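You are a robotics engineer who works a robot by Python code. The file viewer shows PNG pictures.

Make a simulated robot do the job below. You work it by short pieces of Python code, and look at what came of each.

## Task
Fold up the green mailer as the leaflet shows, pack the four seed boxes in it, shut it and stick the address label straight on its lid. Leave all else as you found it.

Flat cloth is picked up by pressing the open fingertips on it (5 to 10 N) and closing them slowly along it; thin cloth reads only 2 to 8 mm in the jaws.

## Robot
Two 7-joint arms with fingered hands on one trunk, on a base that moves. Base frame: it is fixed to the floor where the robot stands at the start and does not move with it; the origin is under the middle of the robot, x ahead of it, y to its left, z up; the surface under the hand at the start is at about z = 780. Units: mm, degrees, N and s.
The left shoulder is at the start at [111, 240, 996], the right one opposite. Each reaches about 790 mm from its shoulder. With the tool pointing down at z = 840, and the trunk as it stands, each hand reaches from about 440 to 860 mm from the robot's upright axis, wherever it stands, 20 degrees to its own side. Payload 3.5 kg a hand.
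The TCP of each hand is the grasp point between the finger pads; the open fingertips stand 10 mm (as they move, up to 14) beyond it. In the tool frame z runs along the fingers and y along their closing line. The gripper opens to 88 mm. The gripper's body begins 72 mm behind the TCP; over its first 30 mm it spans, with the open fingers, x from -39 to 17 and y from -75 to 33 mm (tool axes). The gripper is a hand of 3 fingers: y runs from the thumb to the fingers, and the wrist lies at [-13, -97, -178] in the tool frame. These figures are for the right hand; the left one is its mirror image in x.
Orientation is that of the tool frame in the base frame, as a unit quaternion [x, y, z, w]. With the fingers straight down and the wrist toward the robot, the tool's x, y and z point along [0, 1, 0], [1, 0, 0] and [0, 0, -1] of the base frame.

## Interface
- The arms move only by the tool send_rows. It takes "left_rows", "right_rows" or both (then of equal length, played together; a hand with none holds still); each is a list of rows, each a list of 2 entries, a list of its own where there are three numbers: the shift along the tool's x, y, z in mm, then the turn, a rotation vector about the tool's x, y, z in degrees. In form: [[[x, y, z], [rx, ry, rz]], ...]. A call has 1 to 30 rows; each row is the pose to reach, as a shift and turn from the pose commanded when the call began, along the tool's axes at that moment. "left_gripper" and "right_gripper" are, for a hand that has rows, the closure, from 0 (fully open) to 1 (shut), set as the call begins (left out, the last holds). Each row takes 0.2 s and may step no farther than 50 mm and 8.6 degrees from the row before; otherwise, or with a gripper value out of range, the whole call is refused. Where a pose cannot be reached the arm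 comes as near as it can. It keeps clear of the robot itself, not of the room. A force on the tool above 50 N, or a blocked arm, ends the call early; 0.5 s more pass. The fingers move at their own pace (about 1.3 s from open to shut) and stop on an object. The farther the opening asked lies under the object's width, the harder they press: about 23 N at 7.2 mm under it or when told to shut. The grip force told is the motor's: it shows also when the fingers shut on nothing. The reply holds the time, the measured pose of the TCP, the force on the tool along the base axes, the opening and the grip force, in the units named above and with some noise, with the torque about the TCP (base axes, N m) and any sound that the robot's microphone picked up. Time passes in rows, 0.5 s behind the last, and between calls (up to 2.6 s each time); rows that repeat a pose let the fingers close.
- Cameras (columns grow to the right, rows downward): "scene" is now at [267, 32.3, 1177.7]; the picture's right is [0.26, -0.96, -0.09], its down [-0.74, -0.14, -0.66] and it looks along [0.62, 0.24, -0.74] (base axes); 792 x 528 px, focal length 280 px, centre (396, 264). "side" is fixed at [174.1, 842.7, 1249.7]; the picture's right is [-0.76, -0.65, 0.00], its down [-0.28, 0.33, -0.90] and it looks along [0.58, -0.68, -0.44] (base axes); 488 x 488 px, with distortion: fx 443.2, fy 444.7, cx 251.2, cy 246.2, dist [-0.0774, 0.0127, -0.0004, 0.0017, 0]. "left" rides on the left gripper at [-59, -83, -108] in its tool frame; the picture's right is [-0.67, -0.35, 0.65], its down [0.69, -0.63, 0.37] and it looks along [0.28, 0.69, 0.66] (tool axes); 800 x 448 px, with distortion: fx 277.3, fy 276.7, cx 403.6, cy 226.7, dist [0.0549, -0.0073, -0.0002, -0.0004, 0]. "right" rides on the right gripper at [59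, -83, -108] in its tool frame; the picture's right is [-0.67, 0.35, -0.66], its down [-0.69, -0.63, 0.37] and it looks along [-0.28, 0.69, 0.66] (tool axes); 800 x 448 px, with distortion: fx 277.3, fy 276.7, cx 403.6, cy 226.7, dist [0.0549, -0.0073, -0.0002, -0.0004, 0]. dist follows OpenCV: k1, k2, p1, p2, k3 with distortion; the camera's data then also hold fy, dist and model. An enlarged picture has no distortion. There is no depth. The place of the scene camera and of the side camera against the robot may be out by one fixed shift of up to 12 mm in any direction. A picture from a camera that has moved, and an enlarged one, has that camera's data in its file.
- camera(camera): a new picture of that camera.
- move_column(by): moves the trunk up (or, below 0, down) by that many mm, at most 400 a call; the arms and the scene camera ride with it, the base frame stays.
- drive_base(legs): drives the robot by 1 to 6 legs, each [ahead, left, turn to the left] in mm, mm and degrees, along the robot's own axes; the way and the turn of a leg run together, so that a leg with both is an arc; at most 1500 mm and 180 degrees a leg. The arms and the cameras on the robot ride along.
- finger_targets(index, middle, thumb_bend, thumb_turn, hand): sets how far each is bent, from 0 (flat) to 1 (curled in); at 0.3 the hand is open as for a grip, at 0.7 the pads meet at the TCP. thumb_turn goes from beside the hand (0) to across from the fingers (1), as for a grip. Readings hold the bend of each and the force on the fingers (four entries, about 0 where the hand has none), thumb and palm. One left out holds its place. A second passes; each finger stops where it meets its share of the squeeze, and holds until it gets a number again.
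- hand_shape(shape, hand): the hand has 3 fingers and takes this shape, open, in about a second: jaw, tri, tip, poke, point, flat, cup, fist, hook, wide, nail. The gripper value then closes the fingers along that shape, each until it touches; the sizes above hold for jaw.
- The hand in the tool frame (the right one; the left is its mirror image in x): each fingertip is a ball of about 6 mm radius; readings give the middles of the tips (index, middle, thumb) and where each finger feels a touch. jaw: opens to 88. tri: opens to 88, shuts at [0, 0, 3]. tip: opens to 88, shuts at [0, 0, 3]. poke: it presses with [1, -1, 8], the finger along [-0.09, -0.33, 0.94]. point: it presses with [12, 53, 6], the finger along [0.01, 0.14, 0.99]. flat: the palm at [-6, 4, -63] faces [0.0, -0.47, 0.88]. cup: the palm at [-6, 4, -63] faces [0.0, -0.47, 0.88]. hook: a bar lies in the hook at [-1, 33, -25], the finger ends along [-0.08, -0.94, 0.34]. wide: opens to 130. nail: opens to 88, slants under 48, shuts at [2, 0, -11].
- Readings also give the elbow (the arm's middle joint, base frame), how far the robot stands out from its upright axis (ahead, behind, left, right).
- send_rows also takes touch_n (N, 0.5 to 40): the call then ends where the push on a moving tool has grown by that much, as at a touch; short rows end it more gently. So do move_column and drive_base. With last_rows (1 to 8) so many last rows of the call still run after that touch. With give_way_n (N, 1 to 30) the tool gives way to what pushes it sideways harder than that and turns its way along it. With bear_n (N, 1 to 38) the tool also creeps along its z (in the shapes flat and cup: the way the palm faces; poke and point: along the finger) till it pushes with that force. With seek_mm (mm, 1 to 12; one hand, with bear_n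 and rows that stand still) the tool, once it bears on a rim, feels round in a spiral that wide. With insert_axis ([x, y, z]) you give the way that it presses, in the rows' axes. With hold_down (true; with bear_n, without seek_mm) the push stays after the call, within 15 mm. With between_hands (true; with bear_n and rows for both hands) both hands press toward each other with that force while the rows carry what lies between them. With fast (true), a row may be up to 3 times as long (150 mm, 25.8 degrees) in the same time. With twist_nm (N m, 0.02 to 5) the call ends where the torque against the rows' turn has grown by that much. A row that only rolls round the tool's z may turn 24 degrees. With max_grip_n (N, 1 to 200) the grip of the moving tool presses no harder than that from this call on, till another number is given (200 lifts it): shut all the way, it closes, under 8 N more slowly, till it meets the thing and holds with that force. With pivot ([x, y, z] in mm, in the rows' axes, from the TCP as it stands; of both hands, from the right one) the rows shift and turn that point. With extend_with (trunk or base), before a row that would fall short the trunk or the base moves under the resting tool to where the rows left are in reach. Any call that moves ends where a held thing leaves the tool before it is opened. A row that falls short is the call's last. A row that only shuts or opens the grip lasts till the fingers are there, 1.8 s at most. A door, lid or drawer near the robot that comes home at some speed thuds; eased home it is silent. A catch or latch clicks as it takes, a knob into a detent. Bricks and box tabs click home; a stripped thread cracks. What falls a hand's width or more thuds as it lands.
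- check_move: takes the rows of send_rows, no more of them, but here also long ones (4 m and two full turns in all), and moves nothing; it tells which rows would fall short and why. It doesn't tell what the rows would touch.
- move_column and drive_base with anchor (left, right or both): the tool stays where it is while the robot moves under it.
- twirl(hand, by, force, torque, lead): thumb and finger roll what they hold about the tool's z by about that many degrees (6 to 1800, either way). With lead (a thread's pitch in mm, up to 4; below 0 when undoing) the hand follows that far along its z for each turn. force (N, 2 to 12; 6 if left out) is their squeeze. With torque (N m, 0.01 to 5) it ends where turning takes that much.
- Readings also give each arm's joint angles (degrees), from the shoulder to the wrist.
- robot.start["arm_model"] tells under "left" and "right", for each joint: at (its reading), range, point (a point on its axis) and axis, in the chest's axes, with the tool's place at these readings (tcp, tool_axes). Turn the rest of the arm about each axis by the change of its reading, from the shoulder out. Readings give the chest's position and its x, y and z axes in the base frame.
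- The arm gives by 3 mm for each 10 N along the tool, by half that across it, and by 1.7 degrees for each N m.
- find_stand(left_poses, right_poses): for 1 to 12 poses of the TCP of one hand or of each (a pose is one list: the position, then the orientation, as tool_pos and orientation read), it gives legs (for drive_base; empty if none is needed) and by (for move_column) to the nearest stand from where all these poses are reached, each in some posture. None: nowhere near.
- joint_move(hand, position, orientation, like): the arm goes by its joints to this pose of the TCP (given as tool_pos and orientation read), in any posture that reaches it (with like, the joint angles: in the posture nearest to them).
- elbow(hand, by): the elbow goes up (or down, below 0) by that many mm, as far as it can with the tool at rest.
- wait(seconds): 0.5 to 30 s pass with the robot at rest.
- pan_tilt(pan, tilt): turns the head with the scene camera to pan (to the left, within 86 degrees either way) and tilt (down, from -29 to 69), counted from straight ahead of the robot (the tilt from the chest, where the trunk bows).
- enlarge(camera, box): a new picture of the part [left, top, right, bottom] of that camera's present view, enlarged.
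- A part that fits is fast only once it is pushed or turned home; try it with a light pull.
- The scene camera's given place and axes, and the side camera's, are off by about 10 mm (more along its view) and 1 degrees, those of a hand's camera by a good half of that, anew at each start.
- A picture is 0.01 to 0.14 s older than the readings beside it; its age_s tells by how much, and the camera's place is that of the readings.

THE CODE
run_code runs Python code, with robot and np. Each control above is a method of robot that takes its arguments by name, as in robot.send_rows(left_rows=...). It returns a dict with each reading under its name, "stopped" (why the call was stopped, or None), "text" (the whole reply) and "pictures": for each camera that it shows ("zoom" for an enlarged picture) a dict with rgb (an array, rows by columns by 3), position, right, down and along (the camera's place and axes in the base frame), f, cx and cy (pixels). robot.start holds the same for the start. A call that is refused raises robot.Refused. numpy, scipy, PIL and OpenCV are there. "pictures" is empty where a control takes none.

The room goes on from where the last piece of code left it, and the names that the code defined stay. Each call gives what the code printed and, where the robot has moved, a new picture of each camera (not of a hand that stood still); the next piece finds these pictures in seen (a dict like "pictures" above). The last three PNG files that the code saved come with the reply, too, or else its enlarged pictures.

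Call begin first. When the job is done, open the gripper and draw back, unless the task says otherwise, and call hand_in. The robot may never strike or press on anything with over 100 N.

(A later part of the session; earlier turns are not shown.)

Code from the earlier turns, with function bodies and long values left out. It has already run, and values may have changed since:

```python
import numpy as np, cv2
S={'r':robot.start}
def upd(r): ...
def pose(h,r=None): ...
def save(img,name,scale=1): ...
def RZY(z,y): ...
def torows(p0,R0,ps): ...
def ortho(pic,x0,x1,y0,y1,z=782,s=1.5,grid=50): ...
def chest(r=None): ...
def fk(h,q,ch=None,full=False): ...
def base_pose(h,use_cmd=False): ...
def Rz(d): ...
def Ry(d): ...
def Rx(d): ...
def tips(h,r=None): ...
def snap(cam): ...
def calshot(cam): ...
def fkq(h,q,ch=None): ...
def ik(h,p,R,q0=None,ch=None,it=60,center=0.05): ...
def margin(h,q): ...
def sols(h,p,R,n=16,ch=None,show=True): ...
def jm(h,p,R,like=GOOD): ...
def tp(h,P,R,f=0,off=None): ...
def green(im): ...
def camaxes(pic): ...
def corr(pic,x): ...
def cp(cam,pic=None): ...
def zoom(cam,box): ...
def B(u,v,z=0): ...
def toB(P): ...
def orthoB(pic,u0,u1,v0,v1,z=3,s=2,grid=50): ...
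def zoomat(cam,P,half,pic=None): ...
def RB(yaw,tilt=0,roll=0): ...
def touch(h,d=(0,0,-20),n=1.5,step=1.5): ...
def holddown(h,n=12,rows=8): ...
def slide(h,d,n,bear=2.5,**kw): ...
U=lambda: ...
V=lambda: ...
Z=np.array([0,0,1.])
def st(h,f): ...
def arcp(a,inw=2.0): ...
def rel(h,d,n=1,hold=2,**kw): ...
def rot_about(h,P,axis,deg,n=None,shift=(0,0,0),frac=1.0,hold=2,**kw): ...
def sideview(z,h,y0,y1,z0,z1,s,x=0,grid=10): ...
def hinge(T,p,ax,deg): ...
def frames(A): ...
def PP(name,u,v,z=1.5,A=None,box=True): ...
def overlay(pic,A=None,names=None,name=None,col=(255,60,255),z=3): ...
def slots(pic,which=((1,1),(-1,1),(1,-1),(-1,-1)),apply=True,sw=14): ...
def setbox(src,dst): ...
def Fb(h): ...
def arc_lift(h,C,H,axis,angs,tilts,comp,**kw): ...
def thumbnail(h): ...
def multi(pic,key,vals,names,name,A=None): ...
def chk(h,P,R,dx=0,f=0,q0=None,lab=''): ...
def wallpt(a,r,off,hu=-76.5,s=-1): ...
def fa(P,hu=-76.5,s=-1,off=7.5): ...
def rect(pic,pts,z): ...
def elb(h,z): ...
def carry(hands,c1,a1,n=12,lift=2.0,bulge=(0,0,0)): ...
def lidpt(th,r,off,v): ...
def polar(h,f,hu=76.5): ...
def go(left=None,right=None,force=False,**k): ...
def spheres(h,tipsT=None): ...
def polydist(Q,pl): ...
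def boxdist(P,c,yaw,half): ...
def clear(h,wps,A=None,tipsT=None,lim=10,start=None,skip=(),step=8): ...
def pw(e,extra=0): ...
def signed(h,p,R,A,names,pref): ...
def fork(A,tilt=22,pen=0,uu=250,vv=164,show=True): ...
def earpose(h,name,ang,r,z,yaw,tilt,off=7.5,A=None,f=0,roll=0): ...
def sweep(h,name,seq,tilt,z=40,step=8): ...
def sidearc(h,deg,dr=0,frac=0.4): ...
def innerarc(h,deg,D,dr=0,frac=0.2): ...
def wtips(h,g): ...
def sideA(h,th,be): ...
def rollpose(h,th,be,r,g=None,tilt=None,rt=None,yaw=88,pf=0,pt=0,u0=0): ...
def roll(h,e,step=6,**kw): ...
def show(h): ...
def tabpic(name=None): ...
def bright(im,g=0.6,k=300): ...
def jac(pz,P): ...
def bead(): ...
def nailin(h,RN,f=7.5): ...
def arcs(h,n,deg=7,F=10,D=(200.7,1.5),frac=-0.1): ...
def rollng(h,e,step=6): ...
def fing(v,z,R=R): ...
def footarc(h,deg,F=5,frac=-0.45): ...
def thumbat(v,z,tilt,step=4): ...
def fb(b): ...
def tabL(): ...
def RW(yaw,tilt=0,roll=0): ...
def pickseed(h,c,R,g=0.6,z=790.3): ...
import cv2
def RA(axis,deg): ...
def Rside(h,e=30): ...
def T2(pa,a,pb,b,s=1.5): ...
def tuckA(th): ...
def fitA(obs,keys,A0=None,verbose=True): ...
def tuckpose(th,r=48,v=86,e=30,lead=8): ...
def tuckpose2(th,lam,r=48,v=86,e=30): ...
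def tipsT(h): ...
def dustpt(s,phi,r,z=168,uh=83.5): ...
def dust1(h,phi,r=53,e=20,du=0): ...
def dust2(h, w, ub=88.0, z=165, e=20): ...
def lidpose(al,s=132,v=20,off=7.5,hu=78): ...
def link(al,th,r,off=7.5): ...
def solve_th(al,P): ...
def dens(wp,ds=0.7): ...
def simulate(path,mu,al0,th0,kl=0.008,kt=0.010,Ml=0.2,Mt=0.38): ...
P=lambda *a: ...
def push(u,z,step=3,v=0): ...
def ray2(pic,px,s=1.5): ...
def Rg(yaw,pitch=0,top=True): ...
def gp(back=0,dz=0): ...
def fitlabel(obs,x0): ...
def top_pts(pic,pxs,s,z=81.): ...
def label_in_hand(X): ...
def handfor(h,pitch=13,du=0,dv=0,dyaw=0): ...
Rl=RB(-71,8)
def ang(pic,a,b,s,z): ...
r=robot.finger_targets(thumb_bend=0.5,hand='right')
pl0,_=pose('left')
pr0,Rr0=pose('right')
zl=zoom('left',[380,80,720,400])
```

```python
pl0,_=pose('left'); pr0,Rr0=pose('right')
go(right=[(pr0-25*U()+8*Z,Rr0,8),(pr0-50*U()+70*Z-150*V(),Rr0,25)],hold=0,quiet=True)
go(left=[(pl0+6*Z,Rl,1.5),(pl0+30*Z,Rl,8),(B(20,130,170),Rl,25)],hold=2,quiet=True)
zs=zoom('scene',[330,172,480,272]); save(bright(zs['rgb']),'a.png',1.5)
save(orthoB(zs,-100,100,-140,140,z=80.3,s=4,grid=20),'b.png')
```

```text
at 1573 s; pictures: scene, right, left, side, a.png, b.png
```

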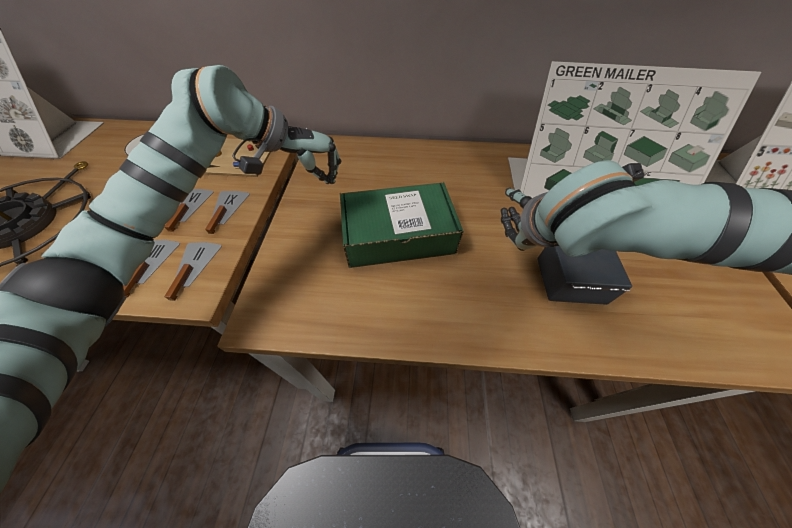

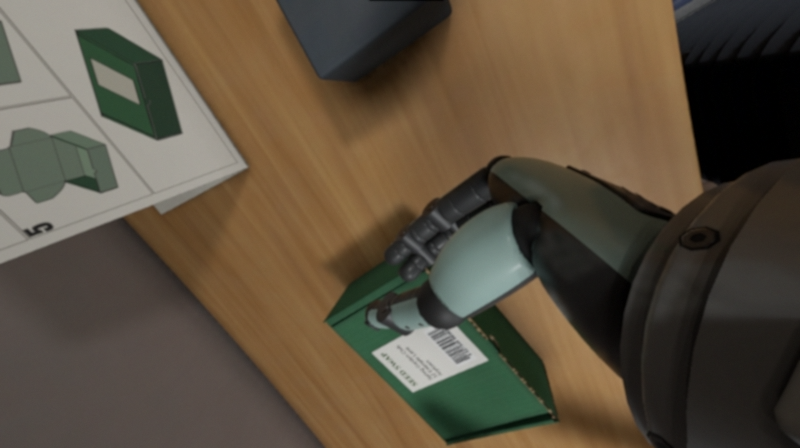

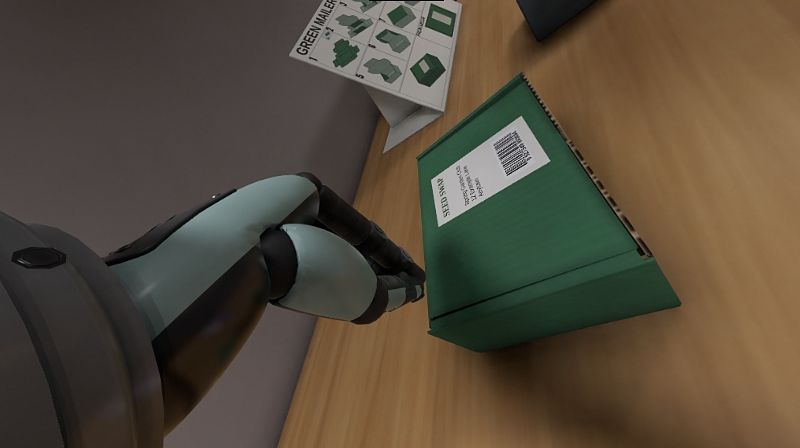

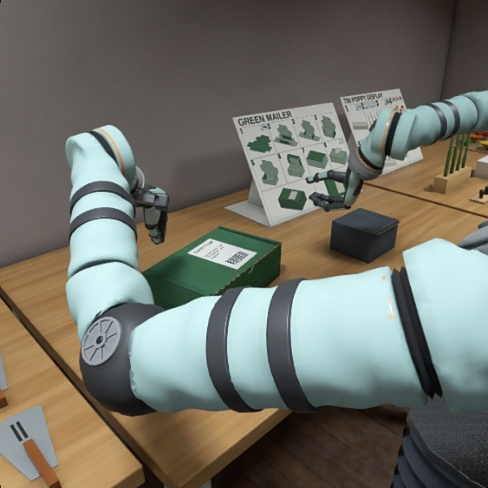

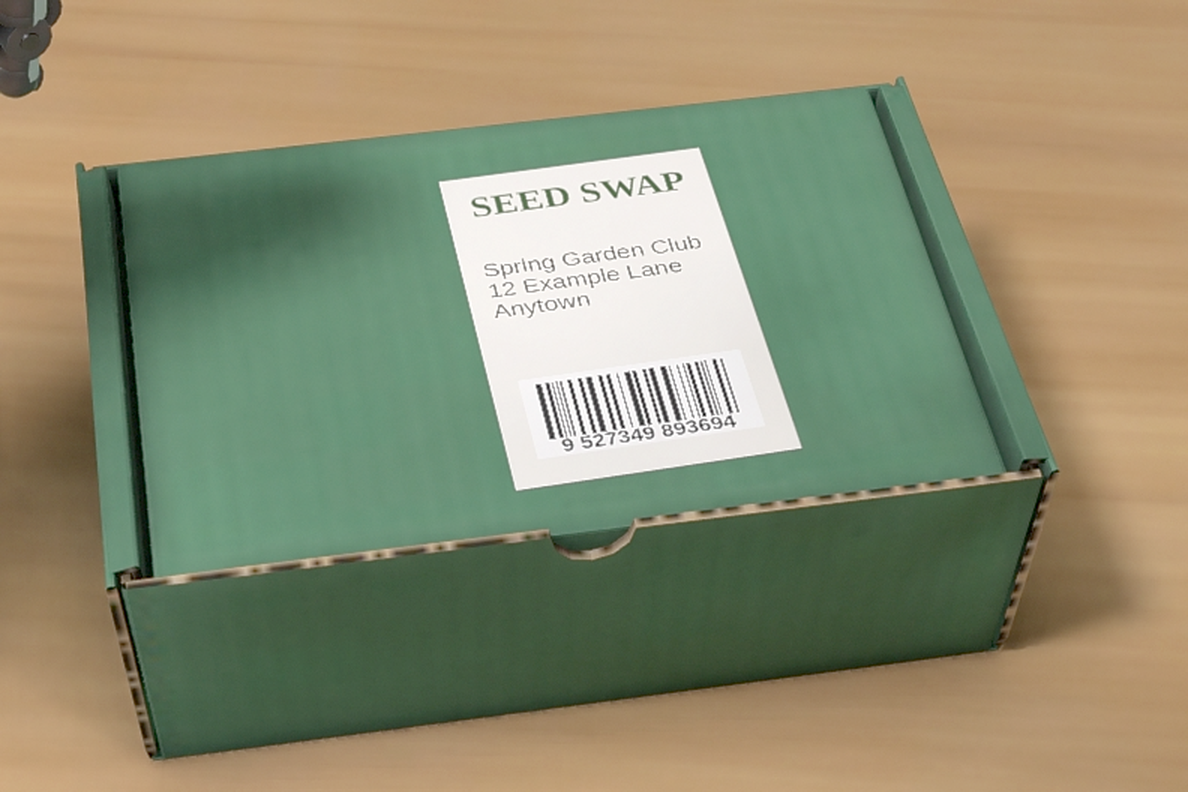

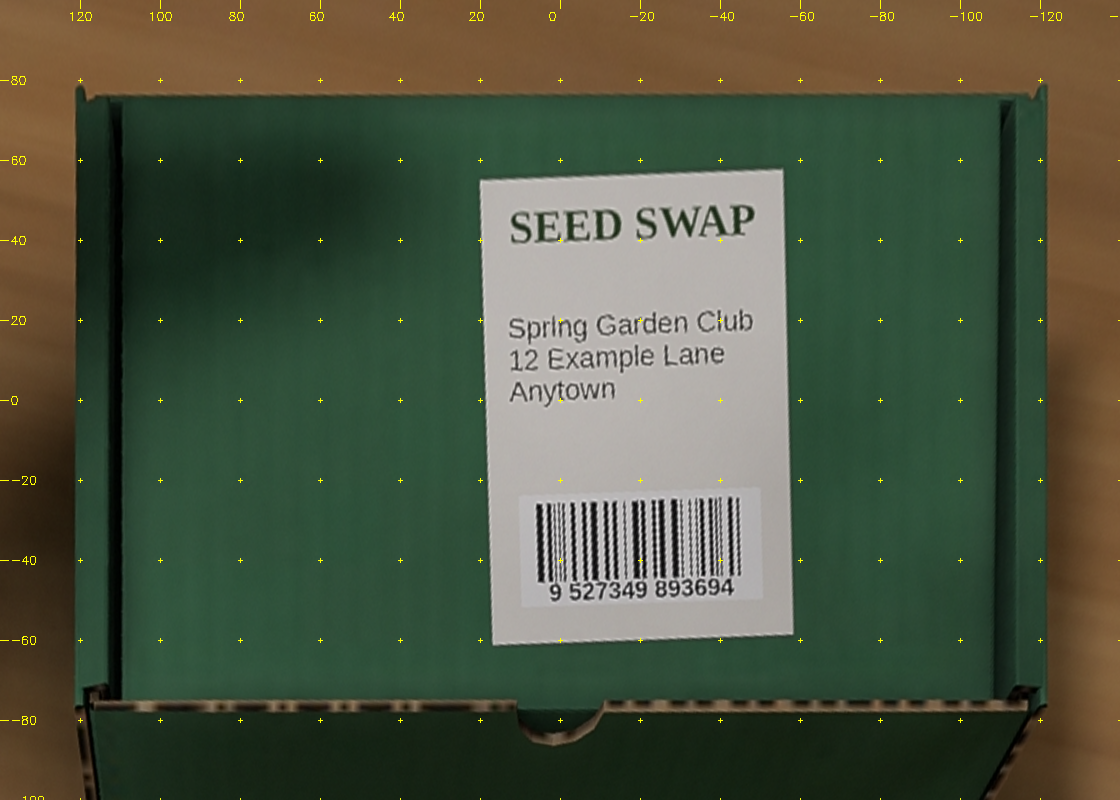

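```python
def label_meas(name=None):
    zs=zoom('scene',[330,172,480,272])
    im=orthoB(zs,-100,100,-140,140,z=80.0,s=4,grid=1000)
    g=im.astype(float); m=((g[...,0]>120)&(abs(g[...,0]-g[...,1])<22)&(abs(g[...,2]-g[...,1])<25)).astype(np.uint8)
    m[:110]=0; m[690:]=0; m[:,:400]=0; m[:,880:]=0
    cs,_=cv2.findContours(m,cv2.RETR_EXTERNAL,cv2.CHAIN_APPROX_NONE); c=max(cs,key=cv2.contourArea)
    (cx,cy),(w,h),a=cv2.minAreaRect(c); a=(a+45)%90-45
    print('label u %.1f v %.1f size %.1f x %.1f angle %.2f'%(100-cy/4,140-cx/4,min(w,h)/4,max(w,h)/4,-a))
    if name: save(orthoB(zs,-100,100,-140,140,z=80.0,s=4,grid=20),name)
label_meas()
go(left=[tp('left',B(-45,-24,115),Rl,0)+(25,),tp('left',B(-45,-24,95),Rl,0)+(6,)],hold=2,quiet=True)
touch('left',(0,0,-12),1.6,step=0.8); rel('left',(0,0,-0.4),n=1,hold=3,quiet=True); show('left')
rel('left',(0,3.5,0),n=5,hold=3,quiet=True); show('left')
rel('left',(0,0,8),n=4,hold=0,quiet=True)
go(left=[(B(-20,0,140),Rl,15),(B(20,130,170),Rl,25)],hold=2,quiet=True)
label_meas('b.png')
```

```text
label u -1.4 v -19.4 size 76.0 x 116.9 angle 1.59
t 1578.9 stopped: None
  left p [663.7, 288.3, 866.1] z [0.07, -0.13, -0.99] y [0.46, -0.88, 0.14] F [-0.2, -0.5, 1.5] gap 0.1 g 14.2 ff [0.1, 0.0, 0.1, 0.0, 0.0, 0.0]
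idx [-44.7 -22.7  84.6] thumb [-43.6 -17.4  86.1] F [0.  0.1 2.2] ff [0.0, 0.0, 0.0, 0.0, 0.0, 0.0] gap 0.1 g 13.9 []
idx [-44.7 -20.8  84.3] thumb [-43.6 -15.5  85.8] F [-0.9 -1.   2.4] ff [0.0, 0.1, 0.0, 0.0, 0.1, 0.0] gap 0.1 g 13.7 []
label u -1.3 v -19.1 size 76.0 x 117.0 angle 1.58
at 1585 s; pictures: scene, left, side, b.png
```

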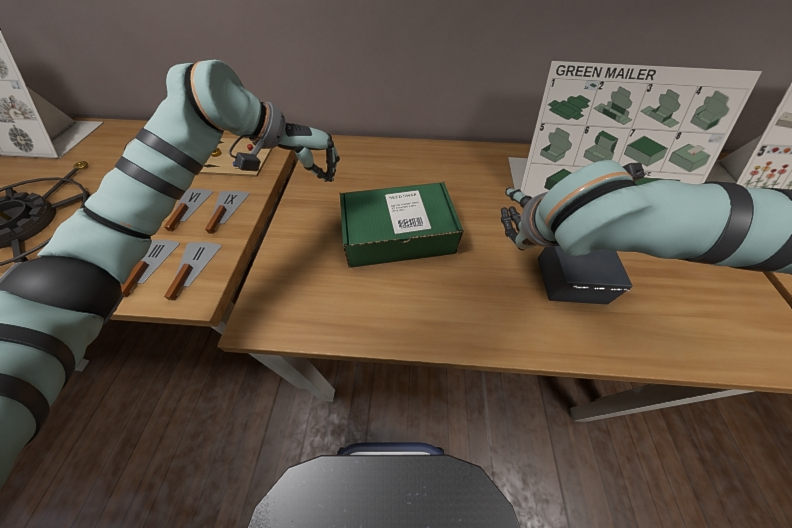

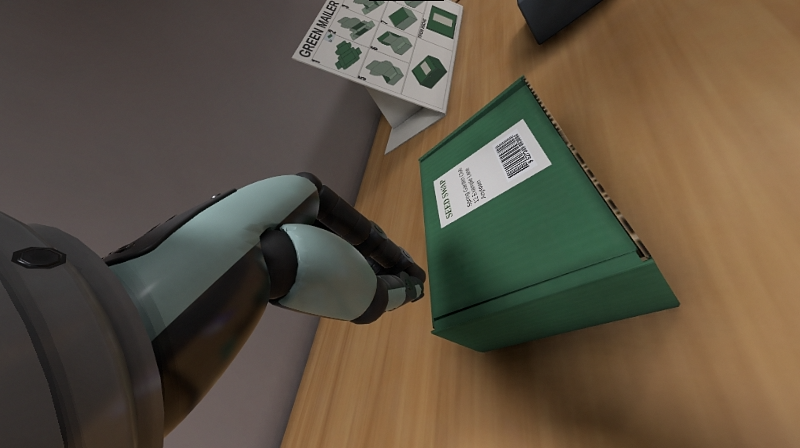

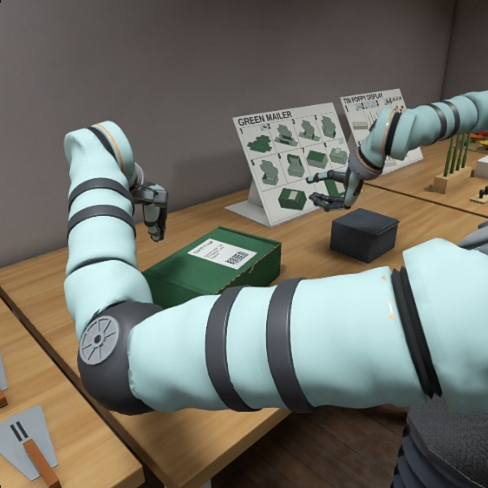

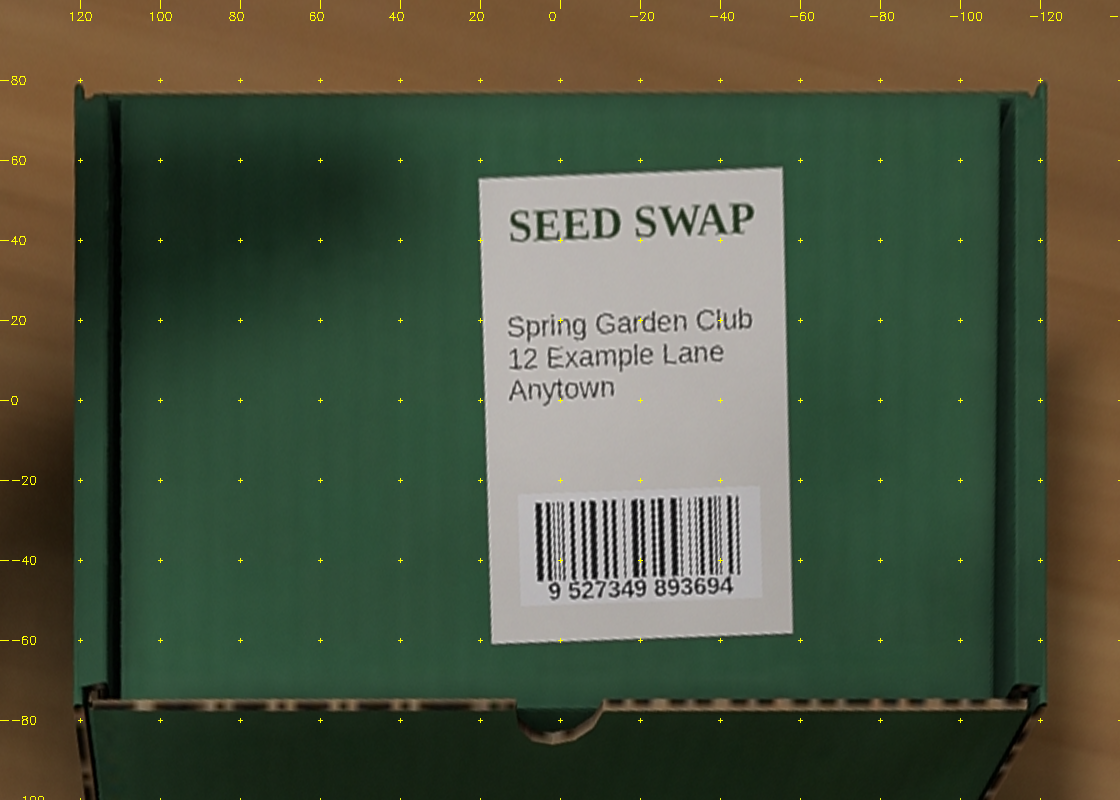

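```python
Rl=RB(-68,6)
pts=[(16,-20),(-16,-20),(-47,-20),(-47,8),(-16,8),(16,8),(46,9),(46,-19),(46,-47),(16,-48),(-16,-48),(-47,-49)]
go(left=[tp('left',B(16,-20,115),Rl,0)+(25,)],hold=0,quiet=True)
for u,v in pts:
    zc=86.5+u*0.03
    go(left=[tp('left',B(u,v,zc+9),Rl,0)+(10,),tp('left',B(u,v,zc+2.5),Rl,0)+(4,)],hold=1,quiet=True)
    r=robot.send_rows(left_rows=[[[0,0,0],[0,0,0]]]*8,bear_n=9); upd(r)
    print((u,v),toB(tips('left')[0]).round(1),r['left_wrist_force'],r['stopped'],[l for l in r['text'].split('\n') if 'heard' in l])
    p,_=pose('left'); go(left=[(p+10*Z,Rl,3)],hold=0,quiet=True)
go(left=[(B(-20,0,140),Rl,15),(B(20,130,170),Rl,25)],hold=2,quiet=True)
label_meas('b.png')
```

```text
(16, -20) [ 17.2 -19.2  86.3] [0.3, 0.6, 8.3] None []
(-16, -20) [-16.1 -20.3  84.1] [-0.4, 1.3, 7.0] None []
(-47, -20) [-47.9 -22.   84. ] [-1.5, 2.7, 9.0] None []
(-47, 8) [-46.7   7.2  83.3] [-0.3, 1.8, 8.9] None []
(-16, 8) [-16.7   8.1  85.9] [0.1, 2.2, 7.5] None []
(16, 8) [16.4  7.6 85.5] [-0.4, 0.5, 9.3] None []
(46, 9) [45.4  8.  86.9] [-1.4, 1.7, 8.3] None []
(46, -19) [ 46.9 -18.1  86.4] [1.3, 0.7, 7.9] None []
(46, -47) [ 46.3 -47.   86.1] [-1.2, 1.5, 8.8] None []
(16, -48) [ 15.1 -47.9  86.7] [-0.6, 0.3, 9.2] None []
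(-16, -48) [-16.3 -48.7  84.7] [-1.8, 1.0, 8.3] None []
(-47, -49) [-47.  -50.5  83.2] [-0.4, 1.8, 8.5] None []
label u -1.4 v -19.4 size 75.9 x 117.0 angle 1.55
at 1645 s; pictures: scene, left, side, b.png
```

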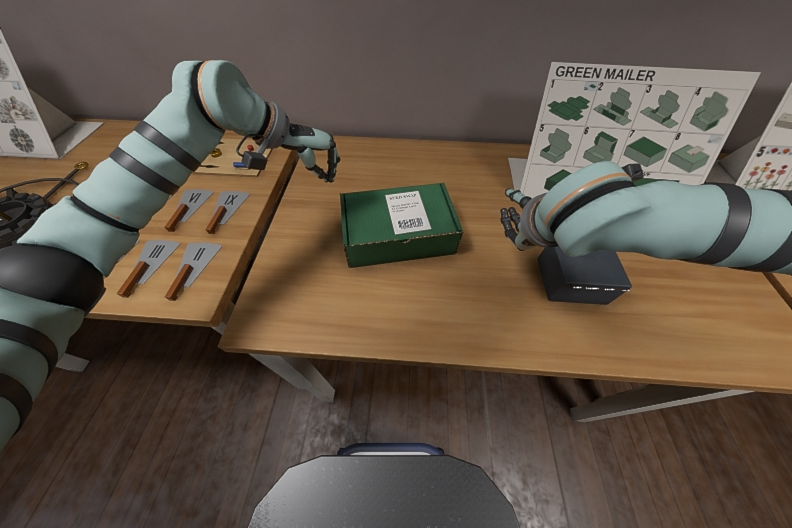

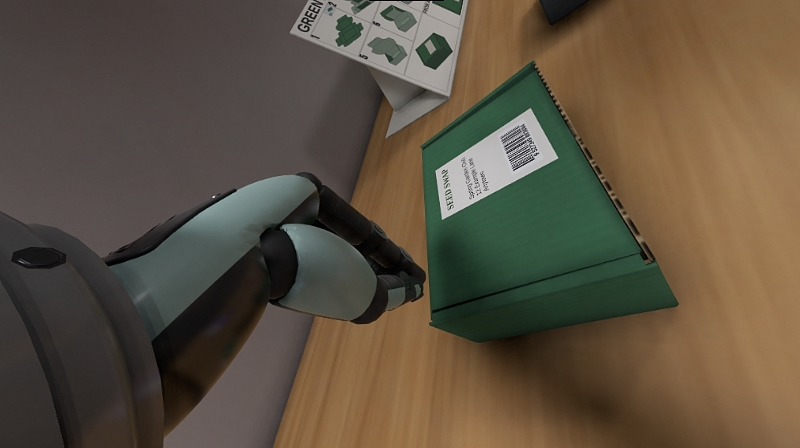

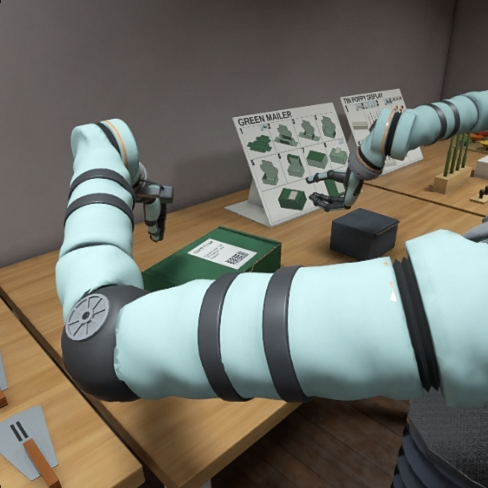

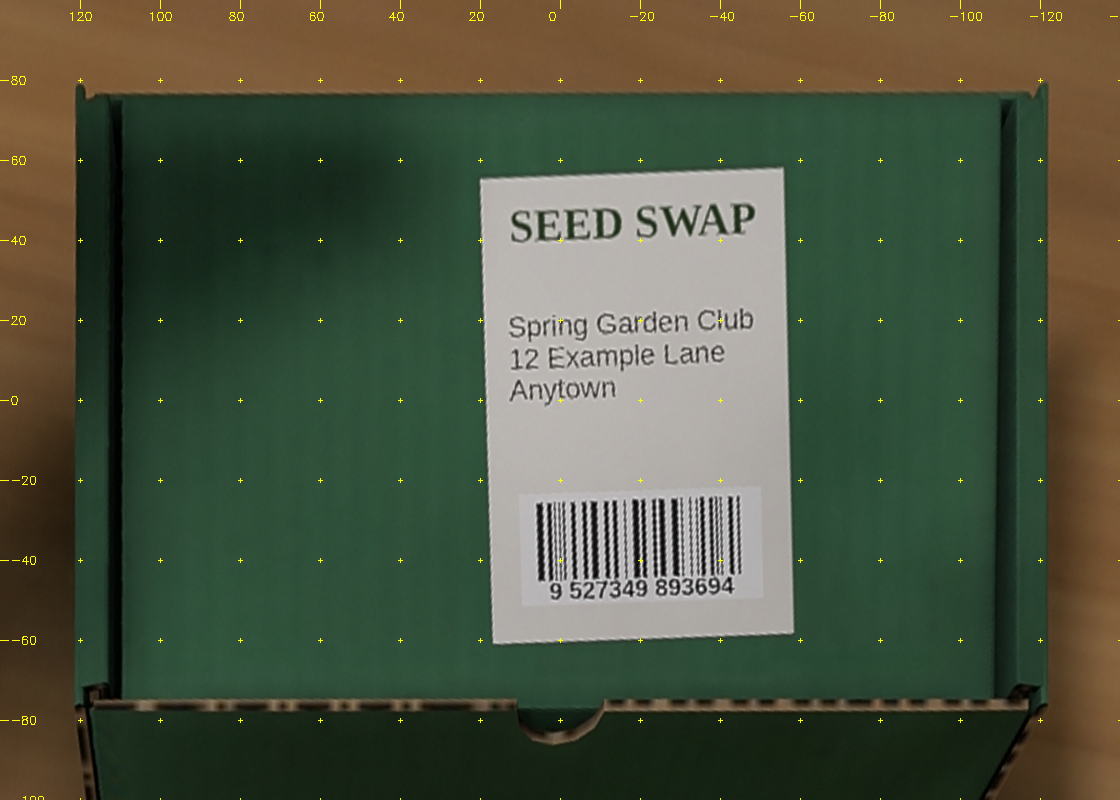

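```python
go(left=[tp('left',B(0,-20,115),Rl,0)+(25,),tp('left',B(0,-20,89),Rl,0)+(5,)],hold=1,quiet=True)
r=robot.send_rows(left_rows=[[[0,0,0],[0,0,0]]]*12,bear_n=14); upd(r); print(r['left_wrist_force'],r['stopped'])
p,_=pose('left'); go(left=[(p+10*Z,Rl,3)],hold=0,quiet=True)
for v,(u0,u1) in ((-20,(44,-46)),(5,(-46,44)),(-45,(44,-46))):
    go(left=[tp('left',B(u0,v,97),Rl,0)+(15,),tp('left',B(u0,v,88+u0*0.03),Rl,0)+(4,)],hold=1,quiet=True)
    d=Rl.inv().apply((u1-u0)*(U()+0.025*Z))
    rows=[[[0,0,0],[0,0,0]]]*5+[[list(map(float,d*k/15)),[0,0,0]] for k in range(1,16)]
    r=robot.send_rows(left_rows=rows,bear_n=4.5); upd(r); print(v,toB(tips('left')[0]).round(1),r['left_wrist_force'],r['stopped'])
    p,_=pose('left'); go(left=[(p+10*Z,Rl,3)],hold=0,quiet=True)
go(left=[(B(-20,0,140),Rl,15),(B(20,130,170),Rl,25)],hold=2,quiet=True)
label_meas('b.png')
```

```text
[-1.8, 2.6, 12.3] None
-20 [-45.4 -18.1  84.5] [1.4, 0.0, 4.4] None
5 [41.9  5.2 86.1] [-1.3, 0.0, 5.1] None
-45 [-44.2 -44.   85.2] [1.1, 0.7, 3.5] None
label u -1.4 v -19.5 size 76.0 x 116.9 angle 1.61
at 1679 s; pictures: scene, side, b.png
```

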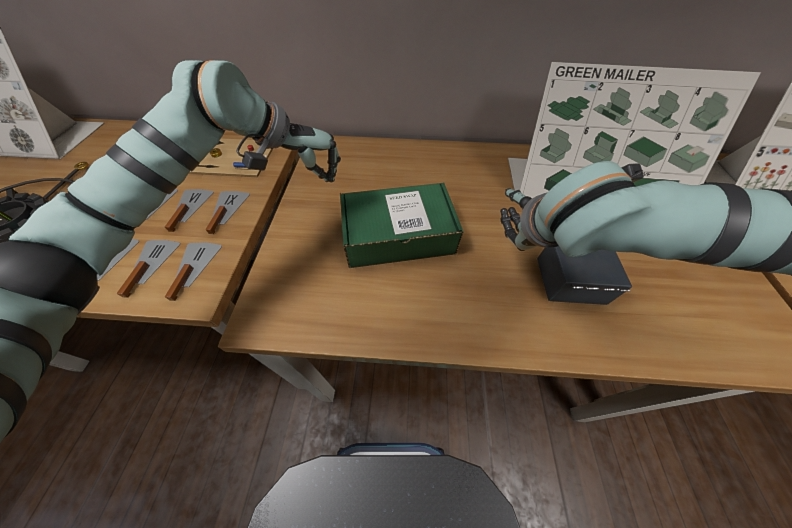

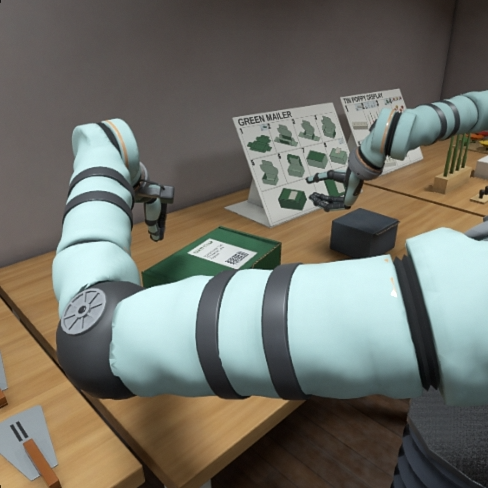

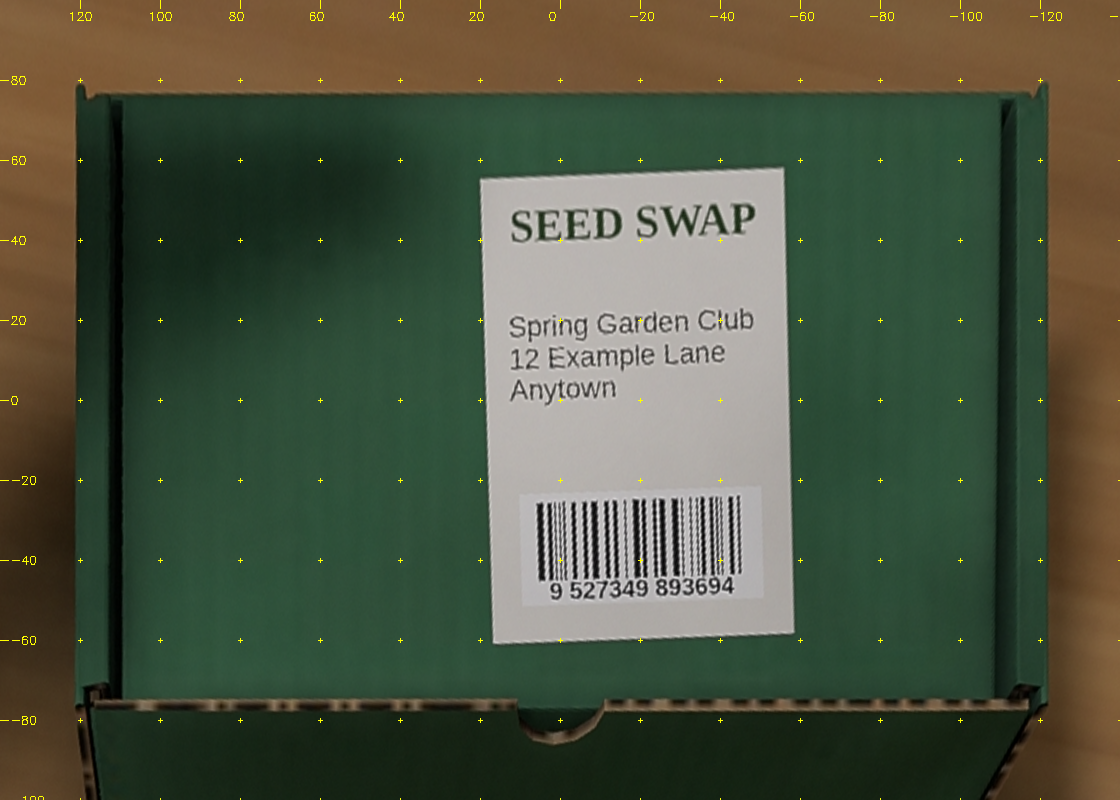

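```python
r=robot.wait(seconds=0.5)
upd(r)
print(r['text'][:3000])
```

```text
time_s: 1679.7
left_tool_pos: [706.4, 446.0, 947.9]
left_orientation: [0.963, 0.263, 0.016, 0.051]
left_wrist_force: [-0.1, 0.0, -0.4]
left_mean force: [0.02, -0.28, 0.14]
left_wrist_torque: [-0.03, -0.02, 0.0]
left_finger_gap: 0.1
left_grip_force: 13.9
left_shape: jaw
left_bend: [0.7, 0.71, 0.71, 1.0]
left_finger forces: [0.0, 0.0, 0.0, 0.0, 0.0, 0.2]
left_fingertips: [[-1.4, 3.0, 3.0], [8.7, 1.7, 2.8], [1.7, -0.5, 1.1]]
left_joint angles: [68.9, 42.3, -35.4, 78.7, -122.8, 80.1, 136.1]
left_elbow: [426.0, 703.4, 1037.5]
right_tool_pos: [609.6, 129.1, 959.3]
right_orientation: [0.633, -0.488, 0.423, -0.426]
right_wrist_force: [0.2, -0.6, -0.7]
right_mean force: [-0.11, -0.12, 0.27]
right_wrist_torque: [-0.01, 0.0, 0.0]
right_finger_gap: 19.7
right_grip_force: 0.1
right_shape: fingers
right_bend: [0.7, 0.71, 0.52, 1.0]
right_finger forces: [0.1, 0.0, 0.0, 0.0, 0.0, 0.0]
right_fingertips: [[4.9, 4.7, 2.4], [-7.9, 3.7, 2.7], [-3.3, -29.0, 3.1]]
right_joint angles: [76.5, 72.1, -66.9, 129.9, 76.8, -90.8, -84.4]
right_elbow: [351.8, -131.4, 1129.9]
trunk travel left (down, up): [-200.0, 254.0]
robot x, y, heading: [78.5, 344.4, -0.7]
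stands out: [658.0, 250.0, 446.0, 531.0]
chest position: [107.2, 339.5, 1122.3]
chest axes: [[0.9847, -0.0109, -0.1738], [0.0111, 0.9999, 0.0003], [0.1738, -0.0022, 0.9848]]
head pan, tilt: [0.0, 44.9]
at 1680 s; pictures: scene, side
```

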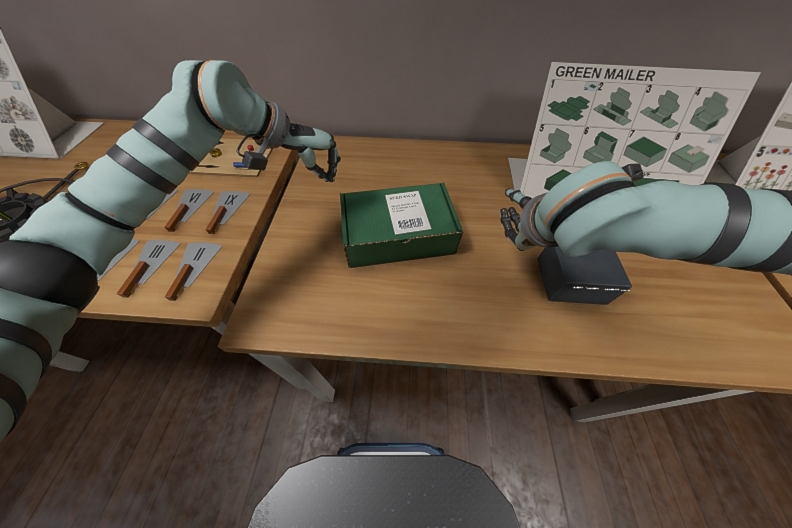

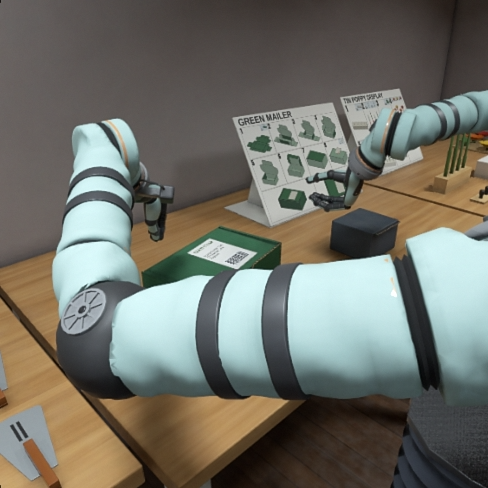

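```python
r=robot.move_column(by=50); upd(r); print(r['stopped'], r['left_tool_pos'], r['right_tool_pos'])
r=robot.hand_shape(shape='jaw',hand='left'); upd(r); print(r['stopped'], r['left_finger_gap'], r['left_wrist_force'])
r=robot.hand_shape(shape='jaw',hand='right'); upd(r); print(r['stopped'], r['right_finger_gap'], r['right_wrist_force'])
r=robot.drive_base(legs=[[-150,0,0]]); upd(r)
print(r['text'][:2500])
```

```text
None [707.2, 443.8, 997.4] [609.6, 128.4, 1007.9]
None 82.9 [-0.5, 0.1, -0.6]
None 62.3 [0.0, -0.7, 0.4]
time_s: 1684.6
left_tool_pos: [552.6, 446.7, 999.4]
left_orientation: [0.963, 0.264, 0.017, 0.052]
left_wrist_force: [0.0, -0.5, -0.1]
left_wrist_torque: [0.0, -0.01, -0.02]
left_finger_gap: 82.1
left_grip_force: 0.1
left_shape: jaw
left_bend: [0.32, 0.3, 0.34, 0.98]
left_finger forces: [0.0, 0.1, 0.0, 0.1, 0.1, 0.1]
left_fingertips: [[-5.7, 47.3, 3.2], [9.6, 49.7, 4.0], [0.3, -50.4, 1.1]]
left_joint angles: [70.3, 42.0, -42.7, 72.5, -115.4, 74.6, 134.9]
left_elbow: [263.3, 699.5, 1110.6]
right_tool_pos: [456.4, 131.3, 1011.6]
right_orientation: [0.632, -0.487, 0.425, -0.427]
right_wrist_force: [0.6, -0.2, 0.2]
right_wrist_torque: [0.02, -0.02, 0.0]
right_finger_gap: 82.7
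right_grip_force: 0.1
right_shape: jaw
right_bend: [0.3, 0.3, 0.34, 0.97]
right_finger forces: [0.0, 0.0, 0.0, 0.0, 0.0, 0.0]
right_fingertips: [[5.5, 49.6, 2.0], [-9.1, 48.8, 3.0], [0.9, -49.5, 1.0]]
right_joint angles: [74.0, 69.6, -68.3, 125.7, 75.7, -88.3, -87.4]
right_elbow: [186.4, -126.0, 1178.6]
trunk travel left (down, up): [-250.0, 204.0]
robot x, y, heading: [-70.7, 343.0, -0.8]
stands out: [668.0, 259.0, 439.0, 527.0]
chest position: [-64.7, 341.1, 1174.4]
chest axes: [[0.9935, -0.0096, -0.1133], [0.0097, 1.0, 0.0002], [0.1133, -0.0013, 0.9936]]
head pan, tilt: [0.0, 44.9]
at 1685 s; pictures: scene, right, left, side
```

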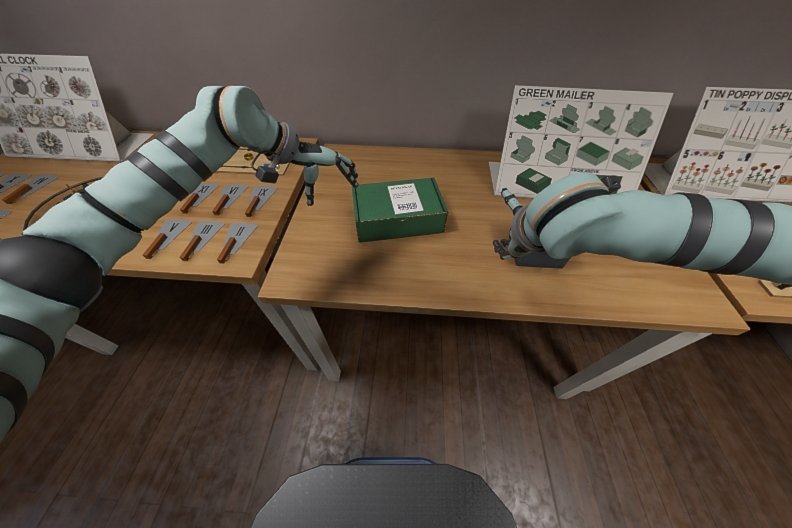

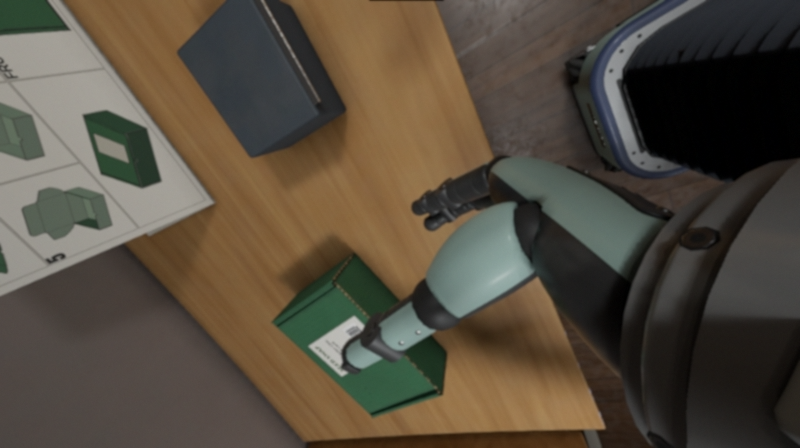

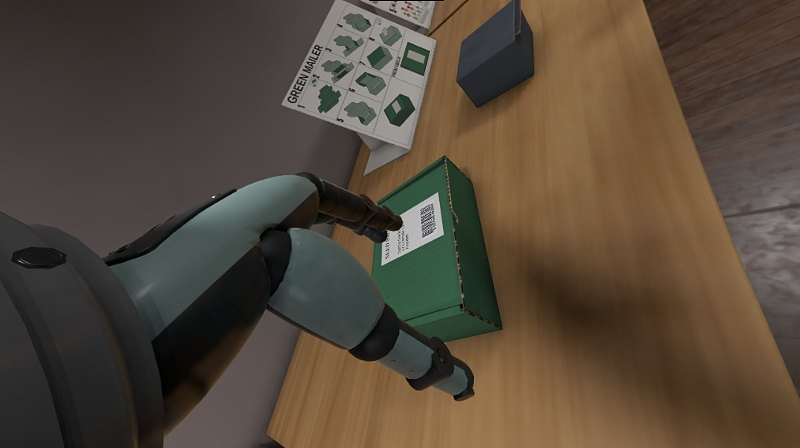

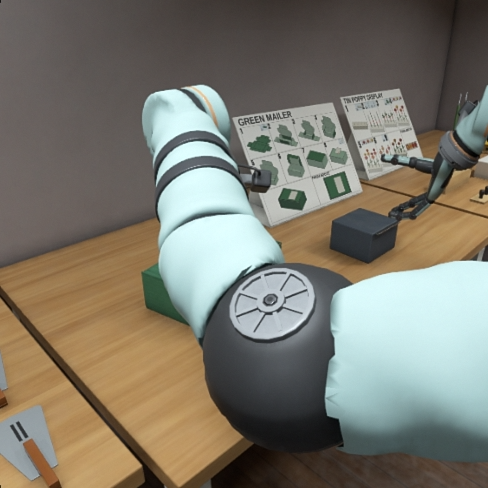

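```python
r=robot.drive_base(legs=[[-80,0,0]]); upd(r); print(r['stopped'])
r=robot.wait(seconds=5); upd(r)
from PIL import Image
p=robot.camera(camera='scene')['pictures']['scene']
a=robot.enlarge(camera='scene',box=[335,150,467,238])['pictures']['zoom']
Image.fromarray(a['rgb']).save('fin1.png')
b=robot.enlarge(camera='side',box=[225,95,375,245])['pictures']['zoom']
Image.fromarray(b['rgb']).save('fin2.png')
c=robot.enlarge(camera='left',box=[330,130,560,340])['pictures']['zoom']
Image.fromarray(c['rgb']).save('fin3.png')
```

```text
None
at 1694 s; pictures: scene, right, left, side, fin1.png, fin2.png, fin3.png
```

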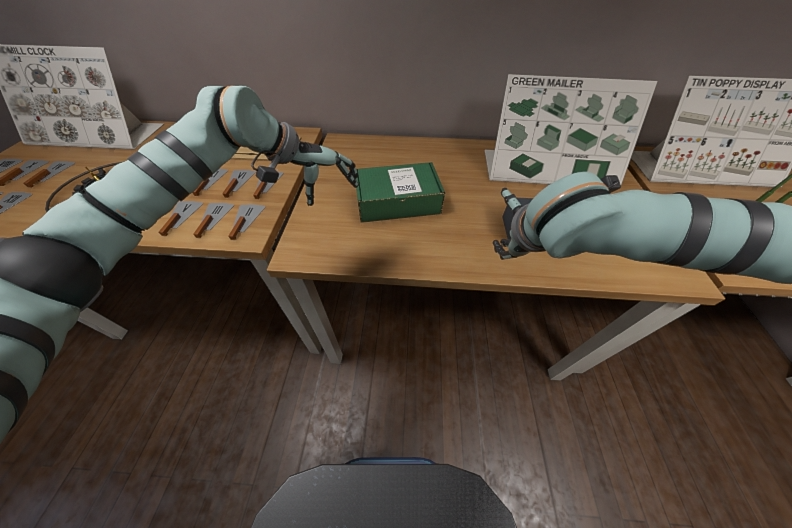

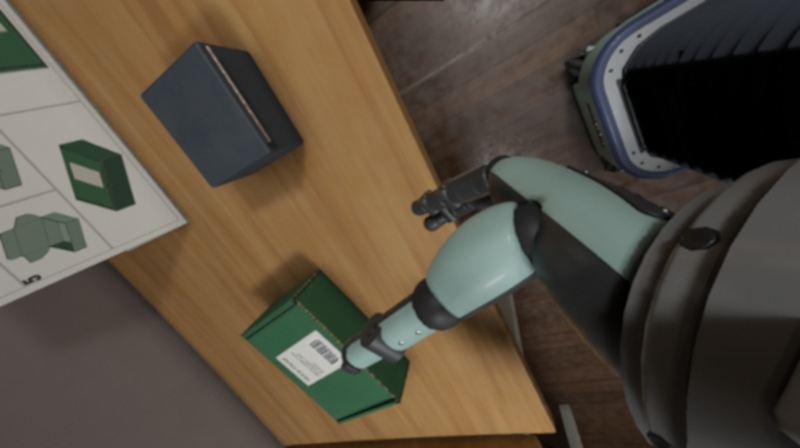

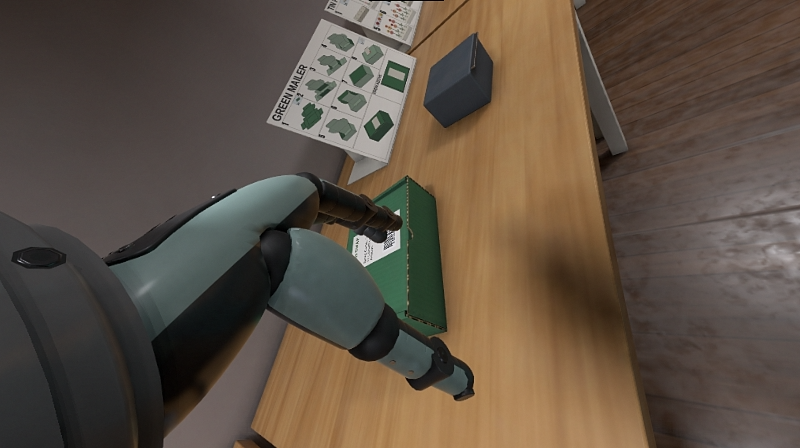

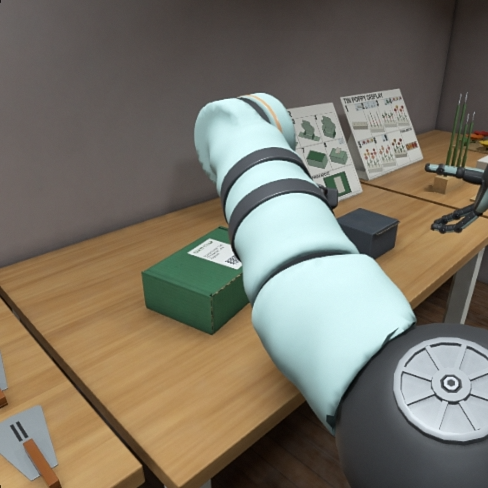

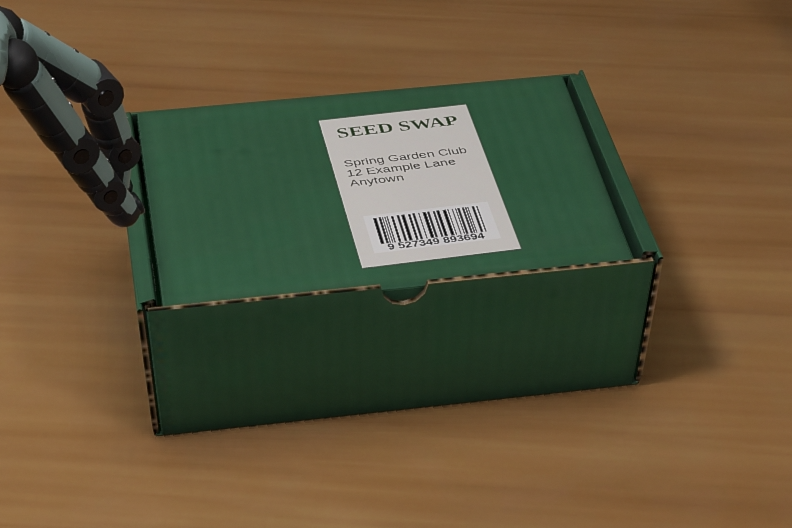

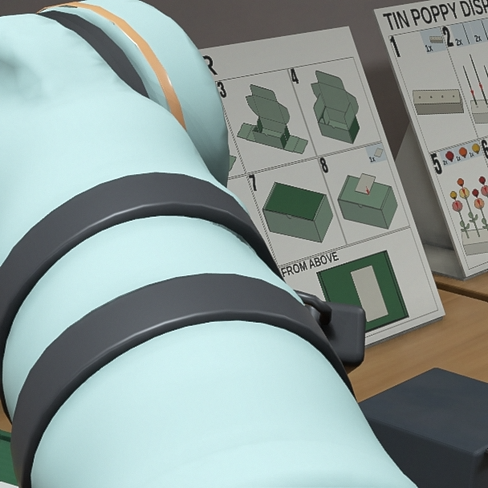

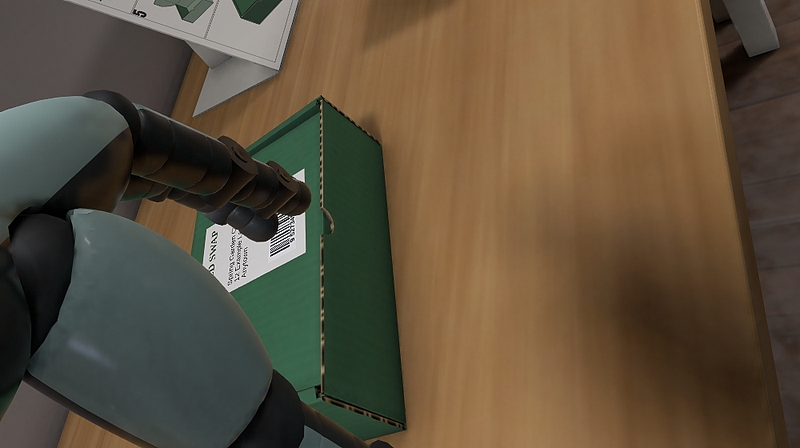

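Request:
hand_in()

```text
Handed in.
```

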